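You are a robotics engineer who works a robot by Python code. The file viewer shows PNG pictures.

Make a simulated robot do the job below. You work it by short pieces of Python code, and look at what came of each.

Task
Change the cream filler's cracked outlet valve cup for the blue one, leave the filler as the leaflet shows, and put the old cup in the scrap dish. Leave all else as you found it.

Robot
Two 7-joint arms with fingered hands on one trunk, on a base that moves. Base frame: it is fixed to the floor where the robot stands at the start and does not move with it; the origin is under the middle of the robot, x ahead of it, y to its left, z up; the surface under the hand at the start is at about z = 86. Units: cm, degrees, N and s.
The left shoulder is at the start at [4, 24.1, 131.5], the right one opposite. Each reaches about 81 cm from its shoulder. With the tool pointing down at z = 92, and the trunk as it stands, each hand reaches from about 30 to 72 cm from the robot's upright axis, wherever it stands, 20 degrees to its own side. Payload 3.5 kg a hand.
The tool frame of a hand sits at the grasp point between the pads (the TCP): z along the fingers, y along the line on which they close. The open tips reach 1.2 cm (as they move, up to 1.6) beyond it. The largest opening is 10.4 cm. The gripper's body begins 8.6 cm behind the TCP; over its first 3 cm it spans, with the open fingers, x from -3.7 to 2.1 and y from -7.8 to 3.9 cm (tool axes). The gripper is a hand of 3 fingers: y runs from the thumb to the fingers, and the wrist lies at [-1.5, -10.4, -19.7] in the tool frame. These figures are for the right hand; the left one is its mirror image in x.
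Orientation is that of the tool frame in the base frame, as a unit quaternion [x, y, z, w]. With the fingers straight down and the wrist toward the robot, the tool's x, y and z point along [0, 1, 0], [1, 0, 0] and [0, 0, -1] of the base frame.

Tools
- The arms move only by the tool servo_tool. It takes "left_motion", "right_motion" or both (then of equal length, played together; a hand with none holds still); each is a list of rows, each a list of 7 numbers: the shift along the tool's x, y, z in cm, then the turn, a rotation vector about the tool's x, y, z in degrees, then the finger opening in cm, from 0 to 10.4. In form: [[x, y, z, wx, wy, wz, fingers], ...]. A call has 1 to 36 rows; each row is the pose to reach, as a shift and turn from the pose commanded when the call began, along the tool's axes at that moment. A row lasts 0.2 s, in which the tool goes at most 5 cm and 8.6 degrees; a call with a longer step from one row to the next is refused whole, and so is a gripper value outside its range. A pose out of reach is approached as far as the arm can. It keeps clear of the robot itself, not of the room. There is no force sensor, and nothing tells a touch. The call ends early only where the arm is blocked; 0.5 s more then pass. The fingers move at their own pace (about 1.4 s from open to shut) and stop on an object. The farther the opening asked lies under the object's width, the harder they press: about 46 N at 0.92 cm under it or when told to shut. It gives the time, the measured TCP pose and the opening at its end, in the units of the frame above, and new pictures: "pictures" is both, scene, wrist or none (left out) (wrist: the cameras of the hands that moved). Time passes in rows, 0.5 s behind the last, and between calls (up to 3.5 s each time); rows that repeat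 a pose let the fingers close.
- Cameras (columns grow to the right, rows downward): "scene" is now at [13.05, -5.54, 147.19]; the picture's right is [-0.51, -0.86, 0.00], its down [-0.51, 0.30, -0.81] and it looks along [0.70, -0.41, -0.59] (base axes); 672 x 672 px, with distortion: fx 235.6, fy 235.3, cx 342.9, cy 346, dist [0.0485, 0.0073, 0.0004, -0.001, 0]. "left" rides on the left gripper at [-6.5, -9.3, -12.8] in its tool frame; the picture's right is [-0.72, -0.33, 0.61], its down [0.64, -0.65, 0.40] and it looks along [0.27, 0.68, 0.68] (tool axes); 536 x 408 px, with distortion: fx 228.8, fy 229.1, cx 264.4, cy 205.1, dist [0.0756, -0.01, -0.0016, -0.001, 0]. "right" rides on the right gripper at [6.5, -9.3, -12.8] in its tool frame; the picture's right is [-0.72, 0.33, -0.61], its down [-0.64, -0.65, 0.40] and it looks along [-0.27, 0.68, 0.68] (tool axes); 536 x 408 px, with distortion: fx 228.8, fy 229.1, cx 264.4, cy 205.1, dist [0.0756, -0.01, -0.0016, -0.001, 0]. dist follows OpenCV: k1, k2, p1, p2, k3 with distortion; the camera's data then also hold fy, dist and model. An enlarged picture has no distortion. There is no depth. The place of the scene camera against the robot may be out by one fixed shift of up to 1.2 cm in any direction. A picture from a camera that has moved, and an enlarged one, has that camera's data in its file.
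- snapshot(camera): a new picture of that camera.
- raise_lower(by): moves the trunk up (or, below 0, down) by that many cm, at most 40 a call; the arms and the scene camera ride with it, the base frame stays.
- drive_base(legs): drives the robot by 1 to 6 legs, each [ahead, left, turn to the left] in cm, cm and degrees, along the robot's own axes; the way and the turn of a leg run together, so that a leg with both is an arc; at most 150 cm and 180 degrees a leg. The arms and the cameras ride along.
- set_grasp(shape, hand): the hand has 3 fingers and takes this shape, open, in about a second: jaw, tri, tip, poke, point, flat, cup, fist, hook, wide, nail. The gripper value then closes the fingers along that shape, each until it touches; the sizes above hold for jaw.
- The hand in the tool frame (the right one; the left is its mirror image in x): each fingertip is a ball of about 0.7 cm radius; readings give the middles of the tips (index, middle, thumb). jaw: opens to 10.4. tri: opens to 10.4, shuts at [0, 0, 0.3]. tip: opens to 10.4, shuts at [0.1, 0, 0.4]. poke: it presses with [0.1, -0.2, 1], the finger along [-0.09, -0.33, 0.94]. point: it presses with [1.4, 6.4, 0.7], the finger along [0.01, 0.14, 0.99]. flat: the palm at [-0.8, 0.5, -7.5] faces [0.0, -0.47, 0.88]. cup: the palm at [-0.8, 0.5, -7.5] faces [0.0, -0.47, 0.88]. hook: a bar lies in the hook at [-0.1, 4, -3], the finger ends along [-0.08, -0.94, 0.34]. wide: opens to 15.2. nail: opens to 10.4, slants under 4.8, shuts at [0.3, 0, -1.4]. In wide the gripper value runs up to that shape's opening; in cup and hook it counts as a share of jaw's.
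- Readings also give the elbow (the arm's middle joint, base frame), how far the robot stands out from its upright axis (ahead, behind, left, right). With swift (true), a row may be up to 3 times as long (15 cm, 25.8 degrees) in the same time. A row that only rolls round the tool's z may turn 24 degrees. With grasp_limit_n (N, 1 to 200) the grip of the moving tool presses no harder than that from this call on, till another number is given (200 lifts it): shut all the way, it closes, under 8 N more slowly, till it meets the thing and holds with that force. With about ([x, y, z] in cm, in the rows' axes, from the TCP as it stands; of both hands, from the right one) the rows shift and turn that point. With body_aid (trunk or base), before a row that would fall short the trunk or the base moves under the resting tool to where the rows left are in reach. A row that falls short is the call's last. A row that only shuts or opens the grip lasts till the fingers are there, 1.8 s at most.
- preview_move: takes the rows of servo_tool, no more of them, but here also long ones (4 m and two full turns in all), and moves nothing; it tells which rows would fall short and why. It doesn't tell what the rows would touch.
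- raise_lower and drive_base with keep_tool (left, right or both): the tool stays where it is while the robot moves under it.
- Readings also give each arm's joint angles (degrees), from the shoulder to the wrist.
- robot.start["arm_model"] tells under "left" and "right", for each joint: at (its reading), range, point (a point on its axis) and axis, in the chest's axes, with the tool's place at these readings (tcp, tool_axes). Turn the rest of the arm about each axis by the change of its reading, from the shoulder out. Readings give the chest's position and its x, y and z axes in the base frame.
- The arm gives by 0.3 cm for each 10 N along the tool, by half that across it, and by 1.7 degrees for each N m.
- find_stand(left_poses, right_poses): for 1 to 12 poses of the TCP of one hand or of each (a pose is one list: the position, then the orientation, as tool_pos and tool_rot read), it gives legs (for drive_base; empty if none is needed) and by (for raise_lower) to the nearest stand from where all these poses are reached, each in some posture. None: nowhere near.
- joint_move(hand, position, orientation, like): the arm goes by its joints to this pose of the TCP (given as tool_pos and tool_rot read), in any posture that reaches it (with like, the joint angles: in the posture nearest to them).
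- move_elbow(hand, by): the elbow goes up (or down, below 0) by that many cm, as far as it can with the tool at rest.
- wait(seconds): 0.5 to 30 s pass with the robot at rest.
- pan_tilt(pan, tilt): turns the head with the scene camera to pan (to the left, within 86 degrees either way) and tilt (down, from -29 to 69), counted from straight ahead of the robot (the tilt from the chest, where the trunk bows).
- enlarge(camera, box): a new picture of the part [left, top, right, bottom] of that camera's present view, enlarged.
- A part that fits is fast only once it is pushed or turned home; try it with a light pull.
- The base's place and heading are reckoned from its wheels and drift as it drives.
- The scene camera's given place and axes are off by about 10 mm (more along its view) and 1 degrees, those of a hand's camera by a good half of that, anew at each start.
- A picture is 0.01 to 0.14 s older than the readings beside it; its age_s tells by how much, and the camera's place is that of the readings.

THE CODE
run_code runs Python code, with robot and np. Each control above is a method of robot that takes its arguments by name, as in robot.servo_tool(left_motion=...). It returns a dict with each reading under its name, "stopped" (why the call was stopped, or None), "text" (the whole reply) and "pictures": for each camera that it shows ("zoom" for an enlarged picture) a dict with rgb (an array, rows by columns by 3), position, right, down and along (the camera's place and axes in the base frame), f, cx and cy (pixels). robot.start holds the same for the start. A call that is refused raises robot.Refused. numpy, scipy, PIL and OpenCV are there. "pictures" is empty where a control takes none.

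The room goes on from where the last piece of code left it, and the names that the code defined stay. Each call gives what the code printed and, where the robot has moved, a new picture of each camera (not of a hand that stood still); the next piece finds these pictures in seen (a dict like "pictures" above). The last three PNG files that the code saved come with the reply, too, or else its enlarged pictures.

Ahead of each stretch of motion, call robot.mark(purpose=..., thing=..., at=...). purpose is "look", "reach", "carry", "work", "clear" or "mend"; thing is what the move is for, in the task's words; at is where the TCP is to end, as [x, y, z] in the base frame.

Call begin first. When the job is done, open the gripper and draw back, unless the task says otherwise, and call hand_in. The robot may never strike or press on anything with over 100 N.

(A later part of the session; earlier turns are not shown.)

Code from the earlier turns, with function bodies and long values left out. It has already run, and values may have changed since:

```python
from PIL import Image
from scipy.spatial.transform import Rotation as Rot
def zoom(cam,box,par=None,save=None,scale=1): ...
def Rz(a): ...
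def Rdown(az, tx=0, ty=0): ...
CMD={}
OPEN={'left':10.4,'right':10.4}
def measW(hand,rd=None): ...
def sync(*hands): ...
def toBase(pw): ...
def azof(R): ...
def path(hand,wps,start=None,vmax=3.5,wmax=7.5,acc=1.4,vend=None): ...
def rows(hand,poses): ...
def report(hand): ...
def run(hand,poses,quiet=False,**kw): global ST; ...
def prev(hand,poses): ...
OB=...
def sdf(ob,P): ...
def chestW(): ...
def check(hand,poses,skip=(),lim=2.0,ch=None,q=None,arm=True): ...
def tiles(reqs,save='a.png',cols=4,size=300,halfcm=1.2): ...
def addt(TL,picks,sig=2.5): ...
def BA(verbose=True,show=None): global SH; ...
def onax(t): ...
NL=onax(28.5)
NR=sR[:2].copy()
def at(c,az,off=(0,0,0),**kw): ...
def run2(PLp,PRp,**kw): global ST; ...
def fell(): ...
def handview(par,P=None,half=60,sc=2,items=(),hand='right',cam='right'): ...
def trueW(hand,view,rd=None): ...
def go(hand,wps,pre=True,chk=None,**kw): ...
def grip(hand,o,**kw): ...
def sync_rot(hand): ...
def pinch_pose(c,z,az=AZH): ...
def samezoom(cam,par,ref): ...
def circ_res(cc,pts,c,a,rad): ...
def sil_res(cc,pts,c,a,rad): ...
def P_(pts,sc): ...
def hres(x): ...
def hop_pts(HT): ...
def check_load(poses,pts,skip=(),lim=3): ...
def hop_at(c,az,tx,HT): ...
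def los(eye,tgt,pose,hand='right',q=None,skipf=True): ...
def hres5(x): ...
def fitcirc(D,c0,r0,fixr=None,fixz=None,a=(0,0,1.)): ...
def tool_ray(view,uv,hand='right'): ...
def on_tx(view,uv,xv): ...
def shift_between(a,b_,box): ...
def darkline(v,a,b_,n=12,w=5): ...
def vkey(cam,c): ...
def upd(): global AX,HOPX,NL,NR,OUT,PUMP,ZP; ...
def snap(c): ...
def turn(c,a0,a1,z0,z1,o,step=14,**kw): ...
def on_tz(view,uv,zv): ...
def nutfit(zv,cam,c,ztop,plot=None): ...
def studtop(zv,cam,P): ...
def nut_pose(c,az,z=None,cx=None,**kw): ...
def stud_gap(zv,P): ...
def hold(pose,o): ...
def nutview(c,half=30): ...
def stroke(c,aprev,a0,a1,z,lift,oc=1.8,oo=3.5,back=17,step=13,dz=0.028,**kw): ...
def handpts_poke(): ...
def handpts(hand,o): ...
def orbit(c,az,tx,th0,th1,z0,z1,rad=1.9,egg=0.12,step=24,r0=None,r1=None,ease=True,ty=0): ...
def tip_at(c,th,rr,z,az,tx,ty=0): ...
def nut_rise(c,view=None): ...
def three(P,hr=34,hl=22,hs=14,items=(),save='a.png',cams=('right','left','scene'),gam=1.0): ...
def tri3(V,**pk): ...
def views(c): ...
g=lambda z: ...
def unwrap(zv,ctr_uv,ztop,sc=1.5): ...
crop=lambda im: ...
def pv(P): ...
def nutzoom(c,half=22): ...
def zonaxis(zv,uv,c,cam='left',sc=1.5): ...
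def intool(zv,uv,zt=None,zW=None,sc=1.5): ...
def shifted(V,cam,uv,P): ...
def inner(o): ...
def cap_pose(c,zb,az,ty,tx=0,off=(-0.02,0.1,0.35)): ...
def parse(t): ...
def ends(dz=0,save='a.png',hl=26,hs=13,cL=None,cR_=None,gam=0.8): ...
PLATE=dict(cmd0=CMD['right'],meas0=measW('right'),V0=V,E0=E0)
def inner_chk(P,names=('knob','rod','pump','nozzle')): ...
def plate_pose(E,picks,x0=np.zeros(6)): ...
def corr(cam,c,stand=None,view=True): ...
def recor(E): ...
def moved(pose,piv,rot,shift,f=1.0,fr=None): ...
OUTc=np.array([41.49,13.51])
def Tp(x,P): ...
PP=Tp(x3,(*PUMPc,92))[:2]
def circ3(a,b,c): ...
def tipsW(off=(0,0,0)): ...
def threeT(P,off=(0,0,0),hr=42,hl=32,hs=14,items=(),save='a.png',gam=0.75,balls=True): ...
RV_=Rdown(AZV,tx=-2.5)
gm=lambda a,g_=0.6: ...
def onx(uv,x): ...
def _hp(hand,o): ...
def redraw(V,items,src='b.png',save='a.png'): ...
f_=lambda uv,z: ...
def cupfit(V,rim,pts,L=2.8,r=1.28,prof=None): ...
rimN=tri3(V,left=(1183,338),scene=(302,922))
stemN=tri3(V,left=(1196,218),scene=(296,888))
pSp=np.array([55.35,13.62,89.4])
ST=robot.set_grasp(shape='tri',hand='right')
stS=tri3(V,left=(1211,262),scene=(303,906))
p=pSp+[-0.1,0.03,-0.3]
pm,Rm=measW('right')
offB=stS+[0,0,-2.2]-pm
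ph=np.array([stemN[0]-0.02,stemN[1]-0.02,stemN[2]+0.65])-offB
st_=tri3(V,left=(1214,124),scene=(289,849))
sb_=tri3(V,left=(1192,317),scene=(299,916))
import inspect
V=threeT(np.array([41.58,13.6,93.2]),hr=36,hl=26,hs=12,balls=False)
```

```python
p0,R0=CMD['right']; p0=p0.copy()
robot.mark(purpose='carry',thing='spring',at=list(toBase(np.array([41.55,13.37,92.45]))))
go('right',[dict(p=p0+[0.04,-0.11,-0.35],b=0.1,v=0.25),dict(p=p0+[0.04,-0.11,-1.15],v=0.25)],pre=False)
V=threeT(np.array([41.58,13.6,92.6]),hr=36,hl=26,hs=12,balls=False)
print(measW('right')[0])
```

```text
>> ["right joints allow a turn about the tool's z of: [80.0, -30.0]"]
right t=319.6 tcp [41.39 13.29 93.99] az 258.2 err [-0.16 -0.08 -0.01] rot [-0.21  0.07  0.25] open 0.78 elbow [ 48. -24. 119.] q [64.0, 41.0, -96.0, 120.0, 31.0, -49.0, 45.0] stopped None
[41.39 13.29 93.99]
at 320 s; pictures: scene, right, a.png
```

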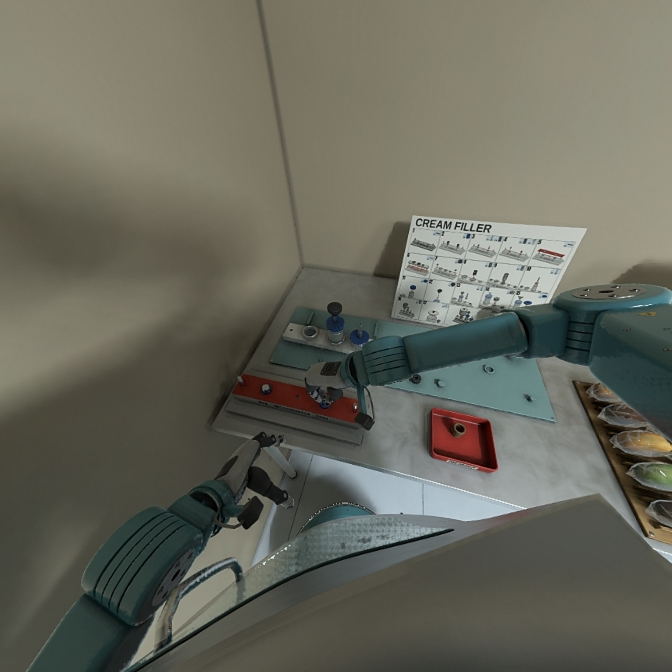

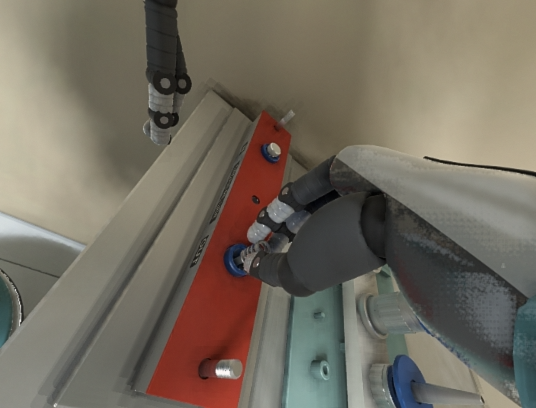

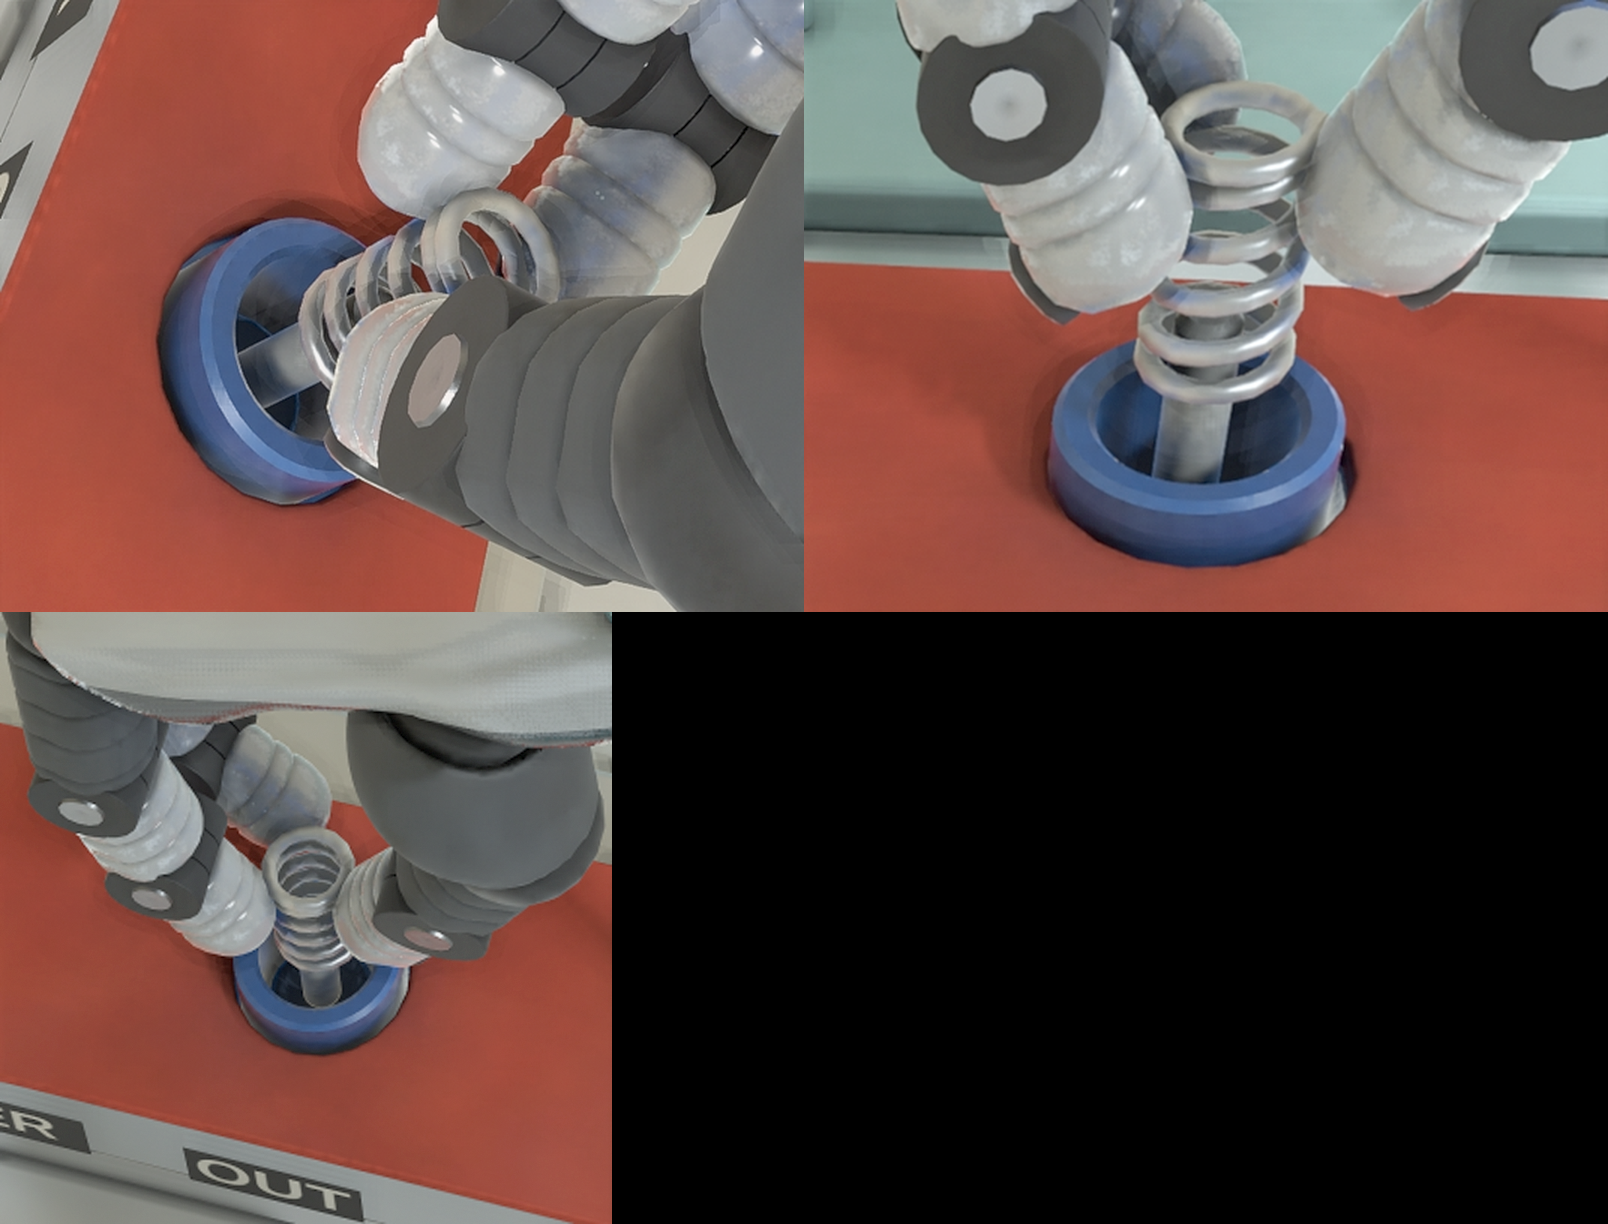

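```python
tri3(V,left=(1216,364),scene=(313,940)); tri3(V,left=(1243,122),scene=(309,866))
p0,R0=CMD['right']; p0=p0.copy()
go('right',[dict(p=[p0[0]+0.03,p0[1],92.55],v=0.3)],pre=False)
V=threeT(np.array([41.58,13.6,92.0]),hr=36,hl=26,hs=12,balls=False)
print(measW('right')[0])
```

```text
tri [41.47 13.51 92.07] [0.04, 0.04]
tri [41.7  13.54 94.17] [0.01, 0.01]
>> ["right joints allow a turn about the tool's z of: [80.0, -30.0]"]
right t=321.0 tcp [41.56 13.32 92.48] az 258.4 err [-0.02 -0.05 -0.07] rot [-0.21  0.07  0.36] open 0.77 elbow [ 48. -24. 118.] q [62.0, 40.0, -96.0, 118.0, 29.0, -48.0, 45.0] stopped None
[41.56 13.32 92.48]
at 321 s; pictures: scene, right, a.png
```

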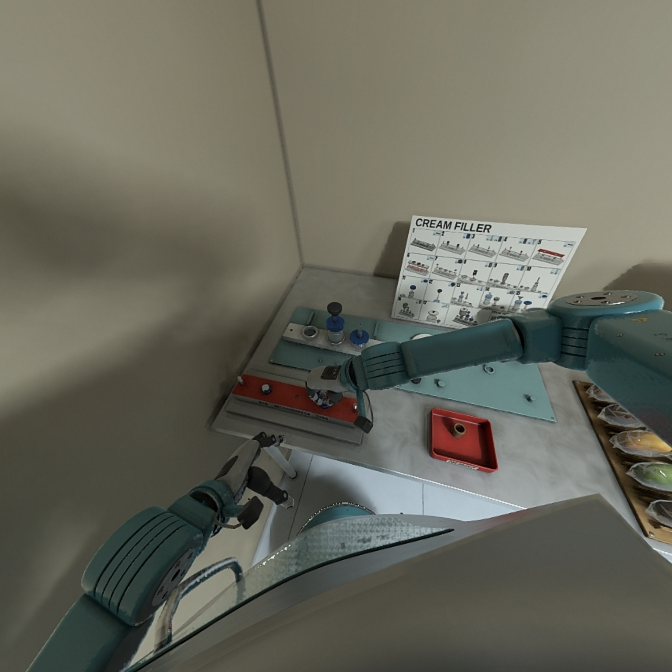

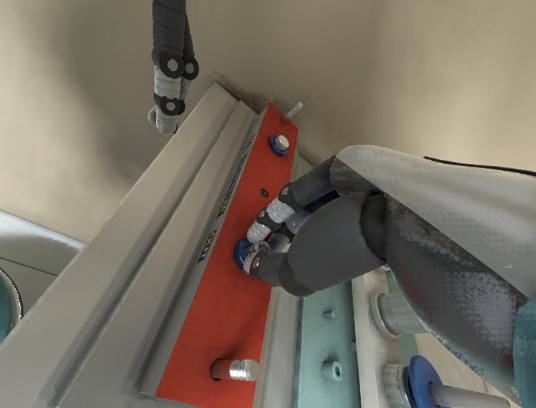

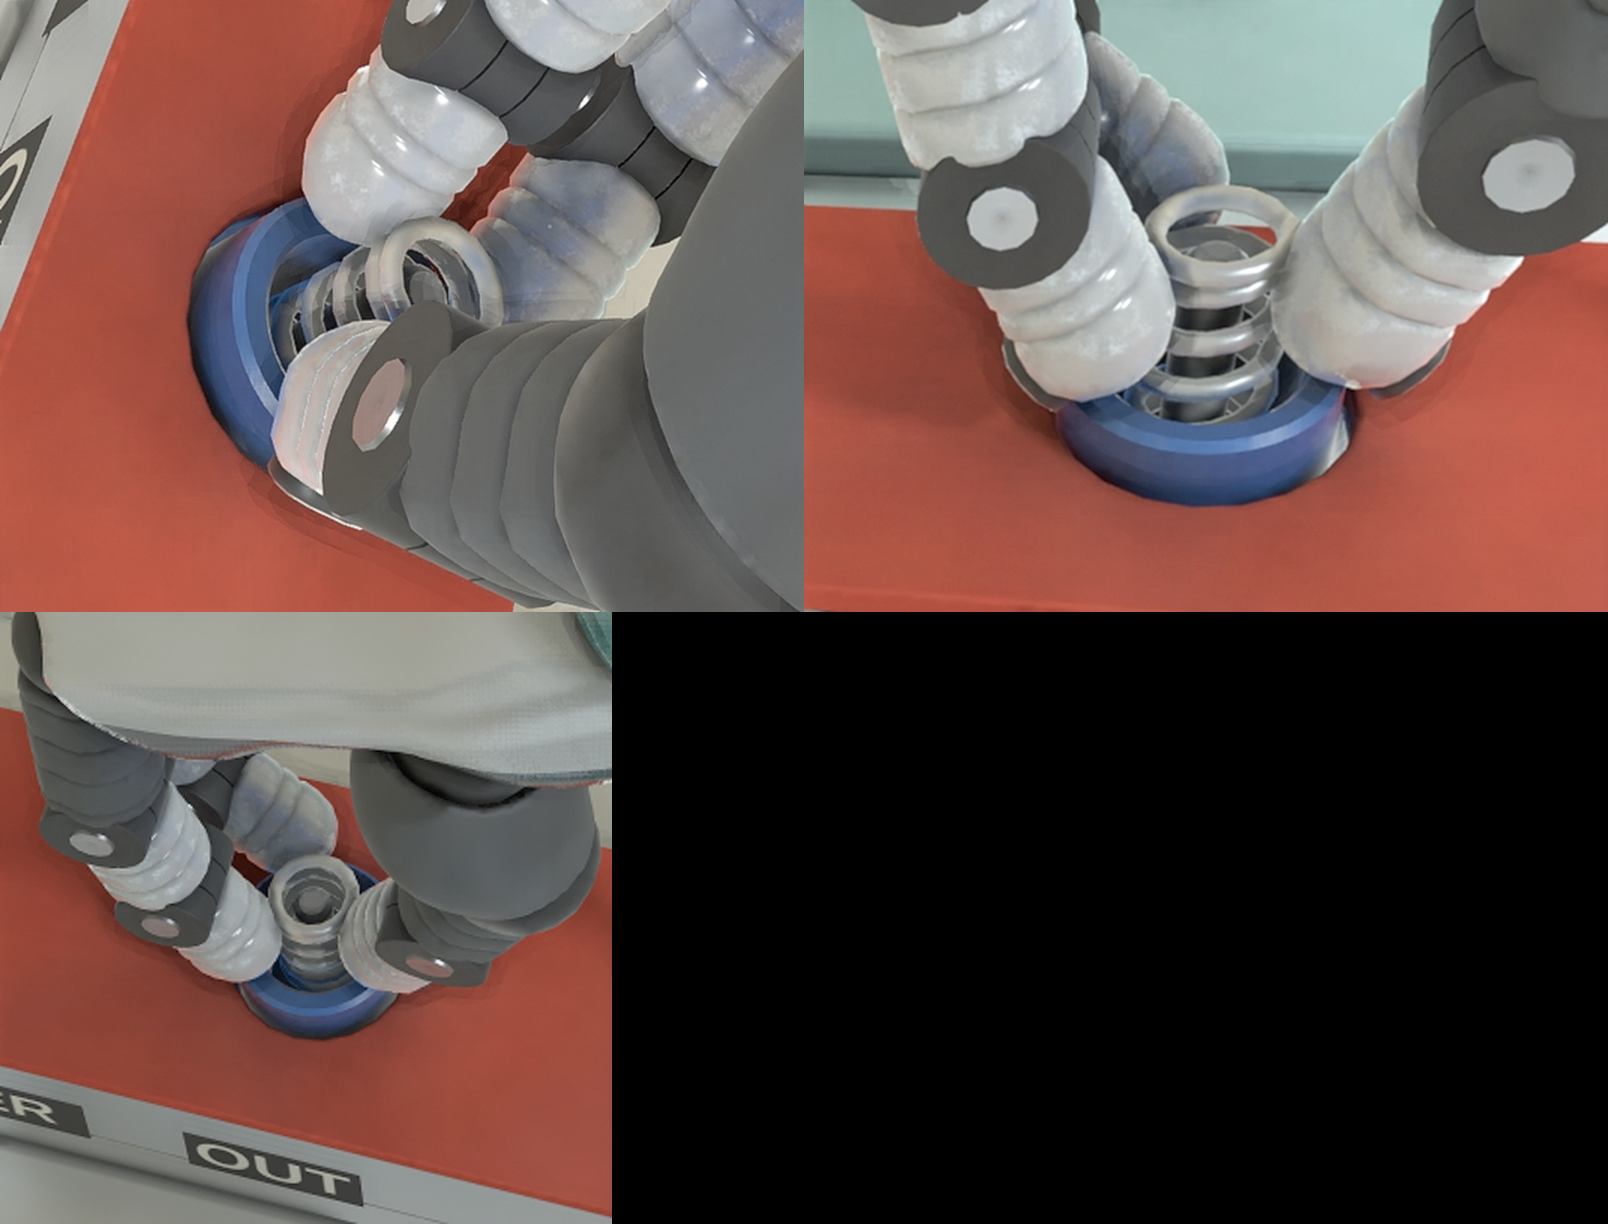

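```python
p0,R0=CMD['right']; p0=p0.copy()
g=cap_pose(PP,94.3,247,33,off=(-0.06,0.05,0.33)); print(g['p'],g['R'], PLATE['rel']['cmd'][0], PLATE['rel']['tool'])
print(ST['right_fingertips'])
w1=[dict(p=p0+[0,0,3.0],o=2.4,b=1.5,v=1.5), dict(p=[50,14.5,101.5],R=Rdown(252,ty=8),o=5.0,b=4), dict(p=[58.5,15.3,104.0],R=Rdown(247,ty=16),o=7)]
P=path('right',w1,start=(p0,R0,2.4)); q=check('right',P,skip=('outcup','stem','body')); pv(P)
w2=[dict(p=[62.2,15.45,101.0],R=Rdown(247,ty=24),o=7.0,b=2),dict(p=g['p']+[0,0,2.5],R=Rdown(247,ty=31),o=6.5,b=1,v=1.5),dict(p=g['p'],R=g['R'],o=5.6,v=0.8)]
P2=path('right',w2,start=(P[-1][0],P[-1][1],10.4)); check('right',P2,q=q); pv(P+P2)
```

```text
[62.27 15.65 94.61] [[-0.77  0.39 -0.5 ]
 [ 0.33  0.92  0.21]
 [ 0.54  0.   -0.84]] [62.55 15.42 94.67] [ 1.49  0.37 -2.04]
[[0.96, 0.91, 0.37], [-0.9, 0.96, 0.28], [-0.02, -1.24, 0.29]]
10 rows; clearances {'knob': (0.7, 'fing', 9)} ik err 0.01 end q [81.0, 41.0, -88.0, 87.0, 92.0, -45.0, 7.0]
every row is in reach
right fingertips at the last pose, as now bent (base frame): [[74.7, -20.5, 103.8], [76.0, -21.7, 103.4], [73.7, -22.6, 103.7]]
9 rows; clearances {'knob': (1.12, 'fing', 4), 'pump': (0.49, 'fing', 7), 'nozzle': (0.3, 'thumb', 8), 'barrel': (0.77, 'fing', 8), 'disc': (0.85, 'thumb', 8), 'union': (1.93, 'thumb', 8)} ik err 0.01 end q [66.0, 24.0, -75.0, 41.0, 121.0, -56.0, -34.0]
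every row is in reach
right fingertips at the last pose, as now bent (base frame): [[78.3, -21.8, 94.8], [79.4, -22.9, 93.9], [77.3, -23.8, 94.3]]
at 321 s; pictures: scene
```

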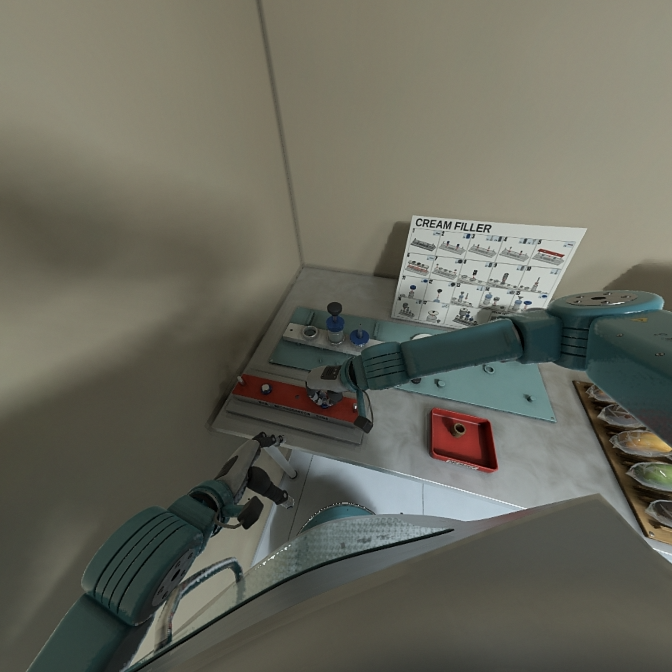

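```python
p0,R0=CMD['right']; p0=p0.copy()
robot.mark(purpose='clear',thing='spring',at=list(toBase(p0+[0,0,3])))
run('right',hold((p0,R0),2.3))
robot.mark(purpose='reach',thing='top plate',at=list(toBase(np.array([62.45,15.4,94.62]))))
w1=[dict(p=p0+[0,0,3.0],o=2.4,b=1.5,v=1.2), dict(p=[50,14.5,101.8],R=Rdown(252,ty=8),o=6.5,b=4), dict(p=[58.0,15.3,104.3],R=Rdown(247,ty=16),o=9)]
go('right',w1,chk=('outcup','stem','body'))
ST=robot.set_grasp(shape='jaw',hand='right'); OPEN['right']=10.4
V=threeT(np.array([41.58,13.6,91.8]),hr=36,hl=26,hs=12,balls=False)
```

```text
>> ["right joints allow a turn about the tool's z of: [80.0, -30.0]"]
right t=322.3 tcp [41.59 13.33 92.5 ] az 258.2 err [ 0.01 -0.05 -0.05] rot [-0.19 -0.05  0.24] open 2.12 elbow [ 48. -24. 118.] q [62.0, 40.0, -96.0, 118.0, 29.0, -48.0, 45.0] stopped None
10 rows; clearances {'knob': (1.66, 'fing', 9)} ik err 0.01 end q [81.0, 41.0, -88.0, 88.0, 91.0, -45.0, 9.0]
>> ["right joints allow a turn about the tool's z of: [150.0, -70.0]"]
right t=324.8 tcp [ 57.92  15.22 104.18] az 247.4 err [-0.08 -0.08 -0.12] rot [-0.19 -0.07  0.39] open 8.87 elbow [ 50. -23. 126.] q [81.0, 41.0, -88.0, 88.0, 91.0, -46.0, 9.0] stopped None
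at 326 s; pictures: scene, right, a.png
```

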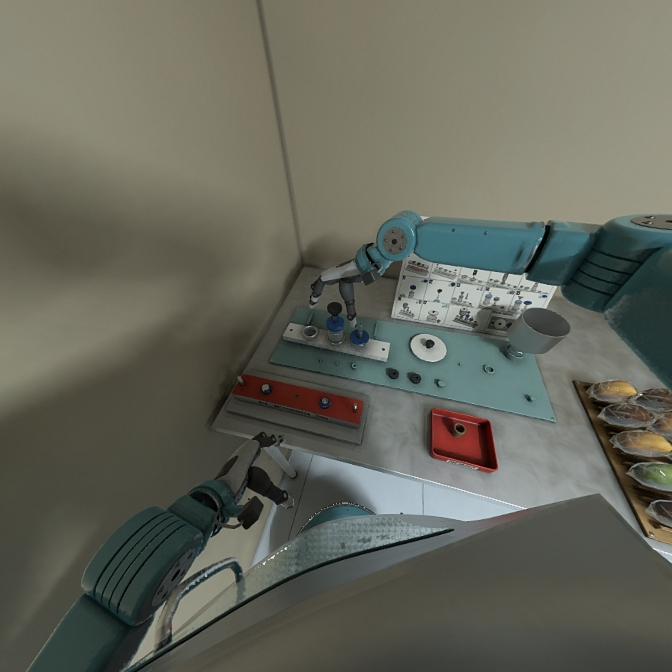

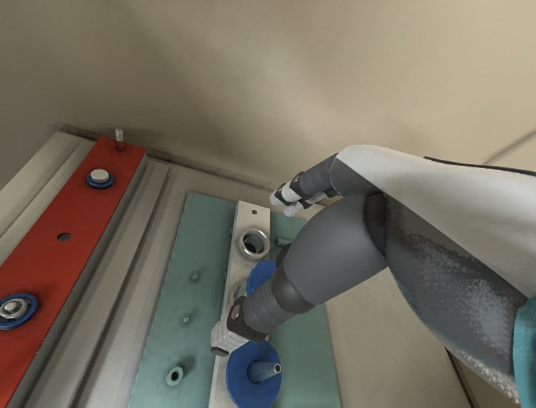

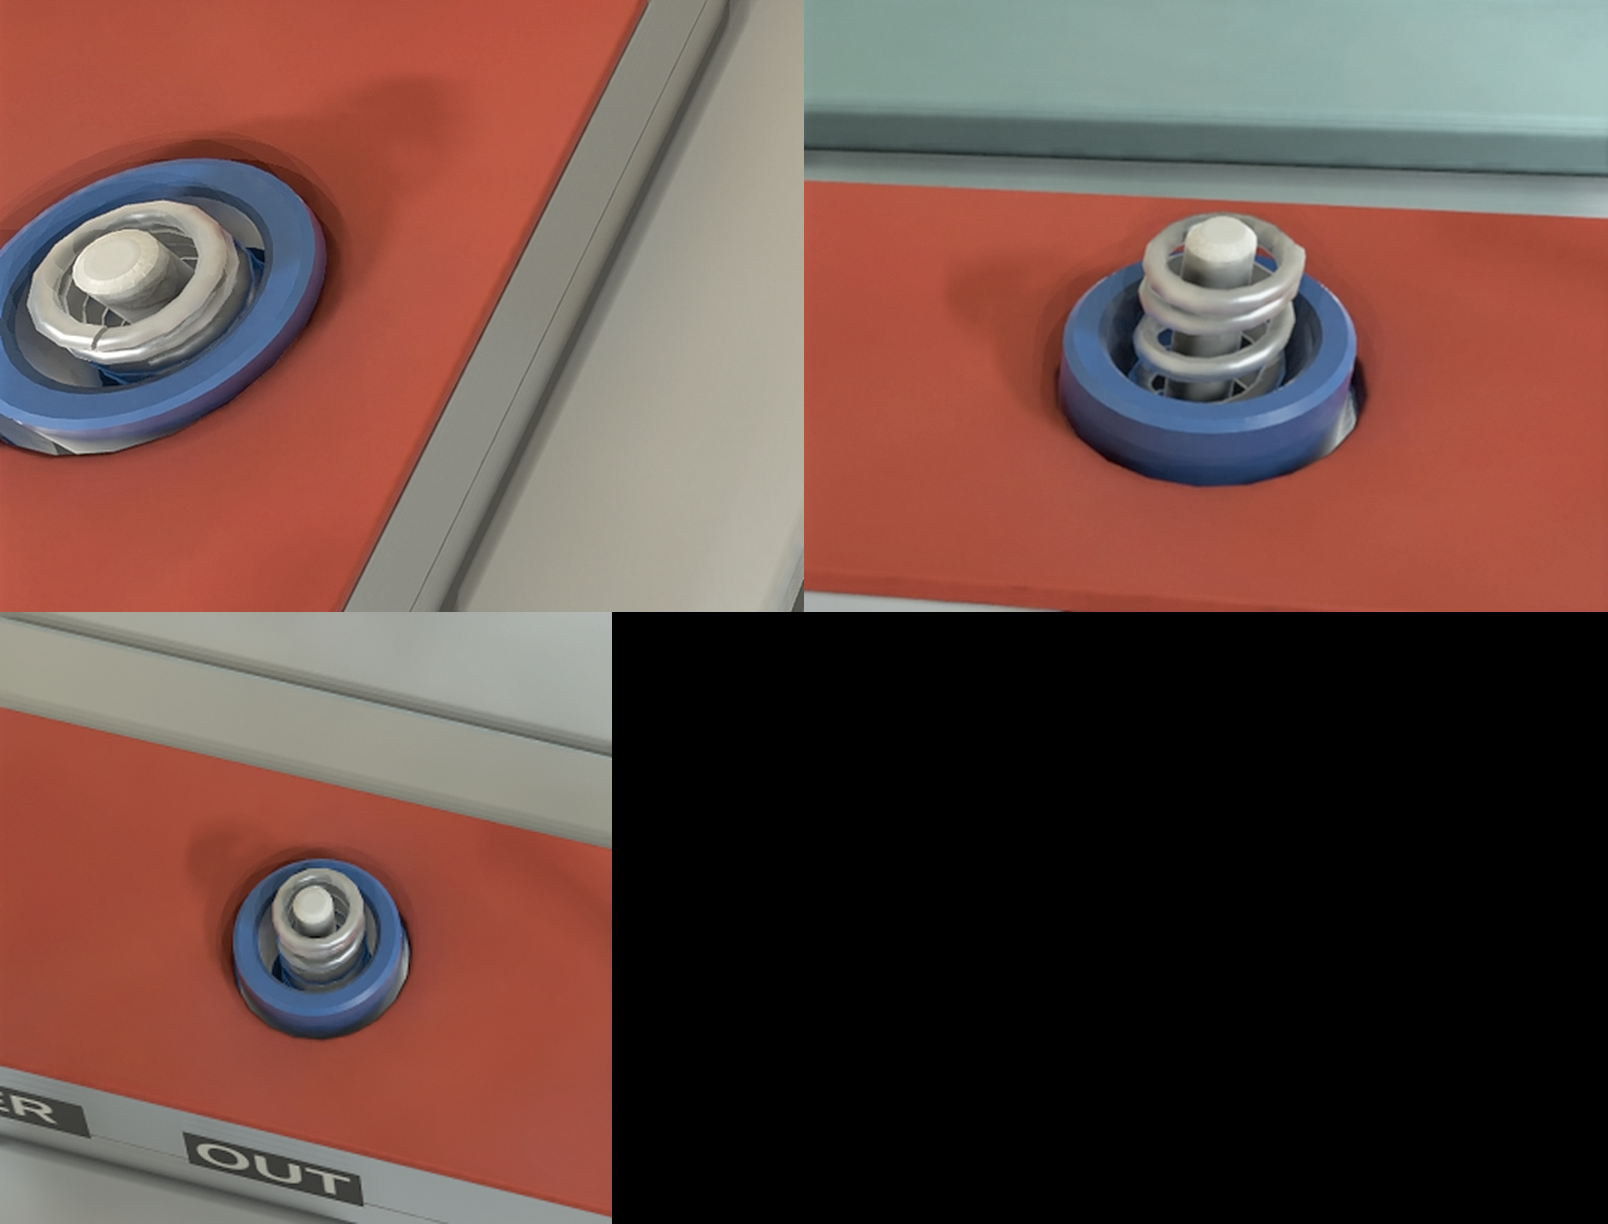

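```python
tri3(V,left=(1223,260),scene=(317,910)); tri3(V,left=(1221,234),scene=(313,903))
S_=snap('scene')
z1=zoom('scene',[395,215,505,325],S_); z2=zoom('scene',[480,215,590,325],S_)
Image.fromarray(np.hstack([z1['rgb'],z2['rgb']])).resize((1800,900),Image.LANCZOS).save('a.png')
V2=threeT(np.array([42.07,28.45,91.8]),hr=26,hl=26,hs=12,balls=False,save='b.png')
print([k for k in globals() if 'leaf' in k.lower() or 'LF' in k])
import glob; print(glob.glob('*.png'))
```

```text
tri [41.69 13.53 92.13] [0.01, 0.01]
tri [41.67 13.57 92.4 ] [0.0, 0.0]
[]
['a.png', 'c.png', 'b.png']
at 326 s; pictures: a.png, b.png
```

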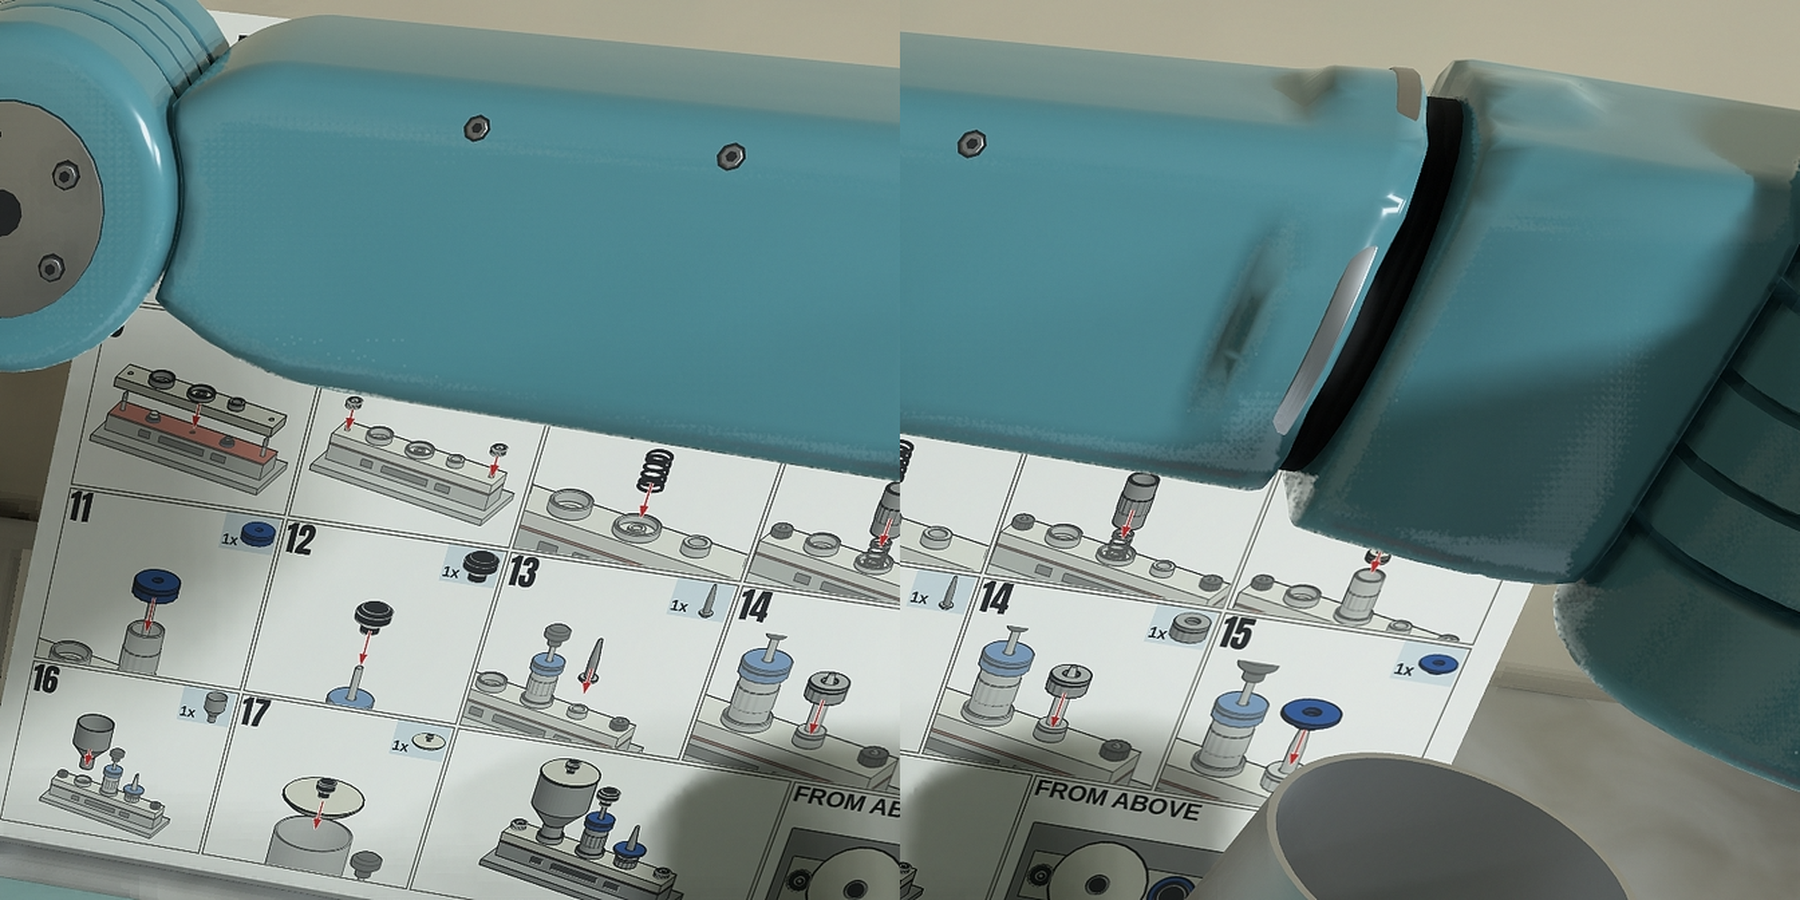

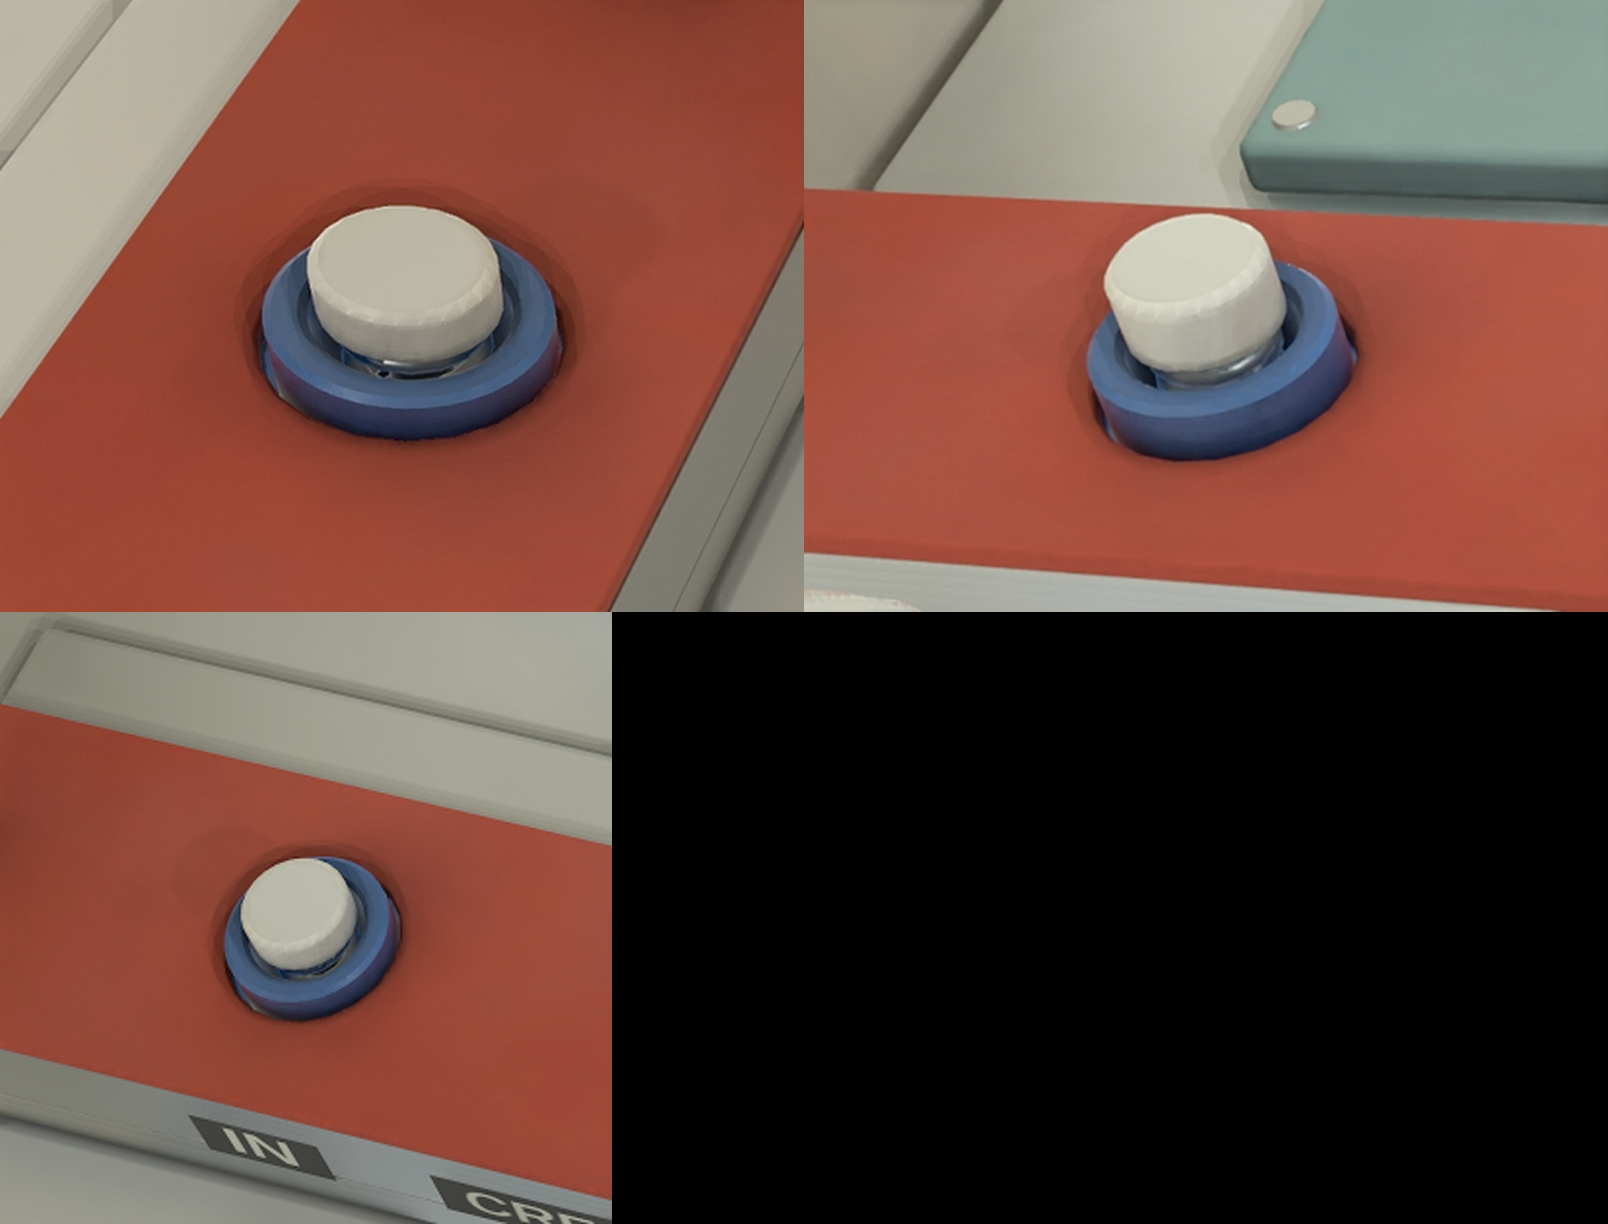

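```python
Rg=Rdown(247,ty=31.5); capP=PLATE['capP']; 
print(Rot.from_matrix(Rg.T@PLATE['rel']['cmd'][1]).as_rotvec(degrees=True))
pg=np.array([62.42,15.45,94.62])
w2=[dict(p=[62.2,15.45,101.0],R=Rdown(247,ty=24),o=7.2,b=2),dict(p=pg+[0,0.05,2.5],R=Rdown(247,ty=30),o=6.4,b=1,v=1.5),dict(p=pg,R=Rg,o=5.4,v=0.8)]
P2=path('right',w2); check('right',P2); pv(P2)
```

```text
[ 0.95 -1.92  0.65]
9 rows; clearances {'knob': (1.13, 'fing', 4), 'pump': (0.28, 'fing', 7), 'nozzle': (0.28, 'thumb', 8), 'barrel': (0.51, 'fing', 8), 'disc': (0.76, 'thumb', 8), 'union': (1.83, 'thumb', 8)} ik err 0.01 end q [66.0, 25.0, -75.0, 43.0, 119.0, -55.0, -33.0]
every row is in reach
right fingertips at the last pose, as now bent (base frame): [[82.0, -19.0, 94.6], [83.2, -19.9, 93.7], [73.9, -27.3, 94.5]]
at 326 s; pictures: scene
```

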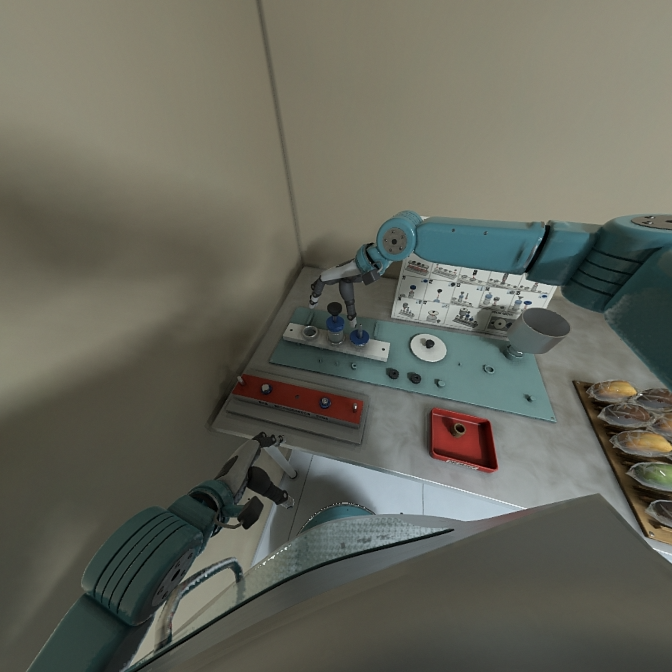

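```python
pg=np.array([62.42,15.55,94.66])
w2=[dict(p=[62.2,15.6,101.0],R=Rdown(247,ty=24),o=7.0,b=2),dict(p=pg+[0,0.08,2.5],R=Rdown(247,ty=30),o=6.2,b=1,v=1.5),dict(p=pg,R=Rg,o=5.3,v=0.8)]
go('right',w2,chk=())
V=threeT(np.array([PP[0],PP[1],94.8]),hr=70,hl=34,hs=24,balls=False)
```

```text
9 rows; clearances {'knob': (1.2, 'fing', 4), 'pump': (0.3, 'fing', 7), 'nozzle': (0.37, 'thumb', 8), 'barrel': (0.56, 'fing', 8), 'disc': (0.87, 'thumb', 8), 'union': (1.96, 'thumb', 8)} ik err 0.01 end q [66.0, 25.0, -75.0, 43.0, 119.0, -55.0, -33.0]
>> ["right joints allow a turn about the tool's z of: [100.0, -10.0]"]
right t=327.9 tcp [62.38 15.67 94.65] az 246.9 err [-0.04  0.12 -0.01] rot [-0.19 -0.05 -0.1 ] open 5.25 elbow [ 49. -16. 119.] q [65.0, 24.0, -73.0, 43.0, 116.0, -55.0, -32.0] stopped None
at 328 s; pictures: scene, right, a.png
```

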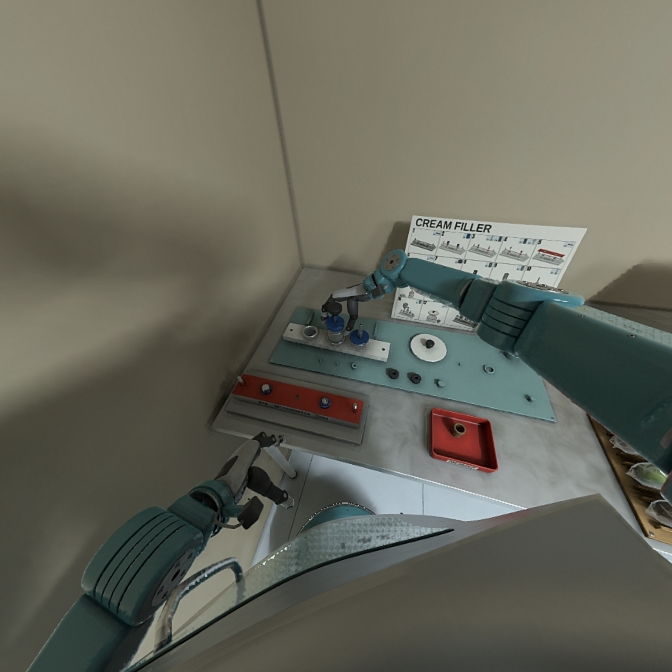

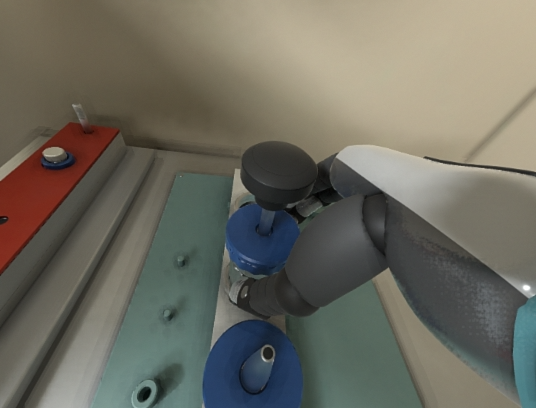

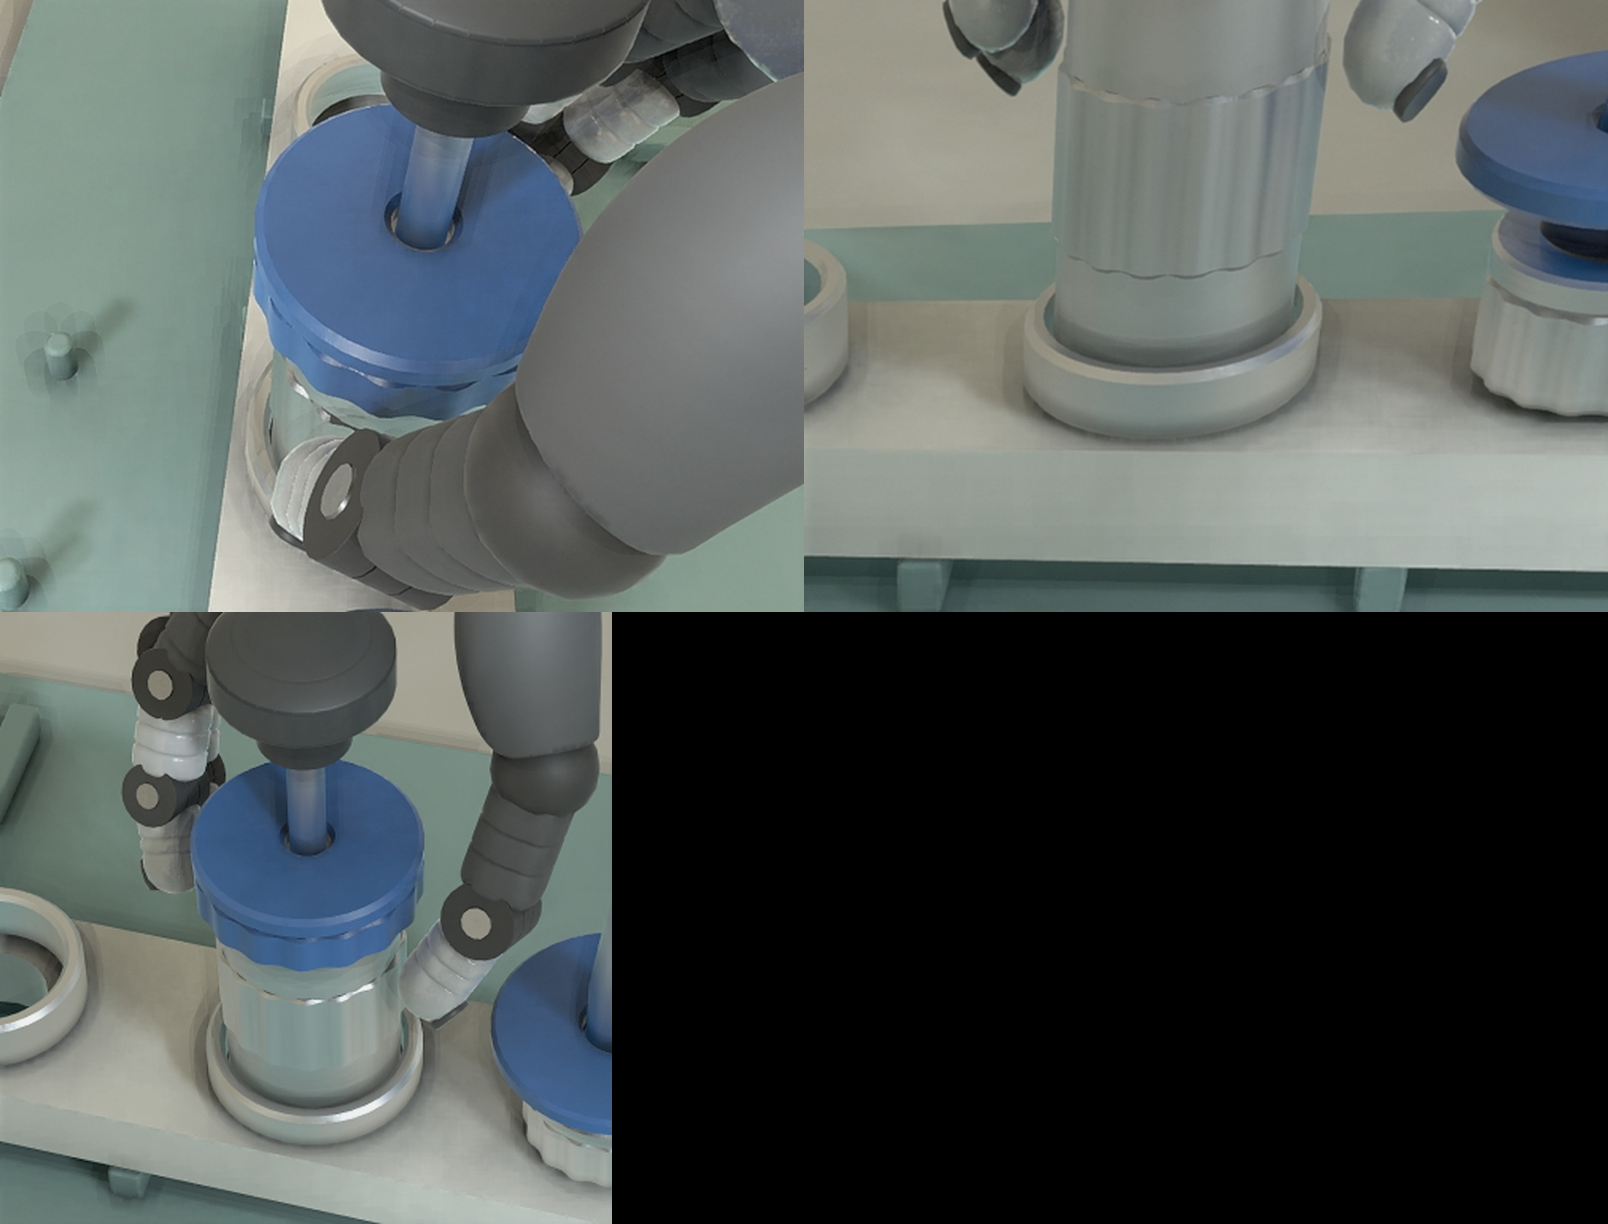

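```python
pg2=np.array([62.45,15.42,94.66])
run('right',[(pg2,Rg,4.4),(pg2,Rg,2.6),(pg2,Rg,2.6),(pg2,Rg,2.6)],grasp_limit_n=46)
print(ST['right_fingertips'], PLATE['park']['tips'])
V=threeT(np.array([PP[0],PP[1],94.8]),hr=70,hl=34,hs=24,balls=False)
E=ends(-3.07,save='b.png',cL=NL+[20.75,-4.7],cR_=NR+[20.2,-4.7]) if len(NL)==2 else ends(-3.07,save='b.png',cL=np.array(NL[:2])+[20.75,-4.7],cR_=np.array(NR[:2])+[20.2,-4.7])
```

```text
>> ["right joints allow a turn about the tool's z of: [110.0, -10.0]"]
right t=329.3 tcp [62.54 15.48 94.5 ] az 246.7 err [ 0.09  0.06 -0.16] rot [-0.58 -0.03 -0.27] open 2.8 elbow [ 48. -16. 119.] q [65.0, 25.0, -73.0, 44.0, 116.0, -55.0, -31.0] stopped None
[[0.78, 2.4, 0.37], [-1.1, 2.41, 0.31], [-0.03, -2.18, 0.14]] [[0.58, 2.25, 0.46], [-1.13, 2.24, 0.39], [-0.06, -2.19, 0.26]]
at 329 s; pictures: scene, right, a.png, b.png
```

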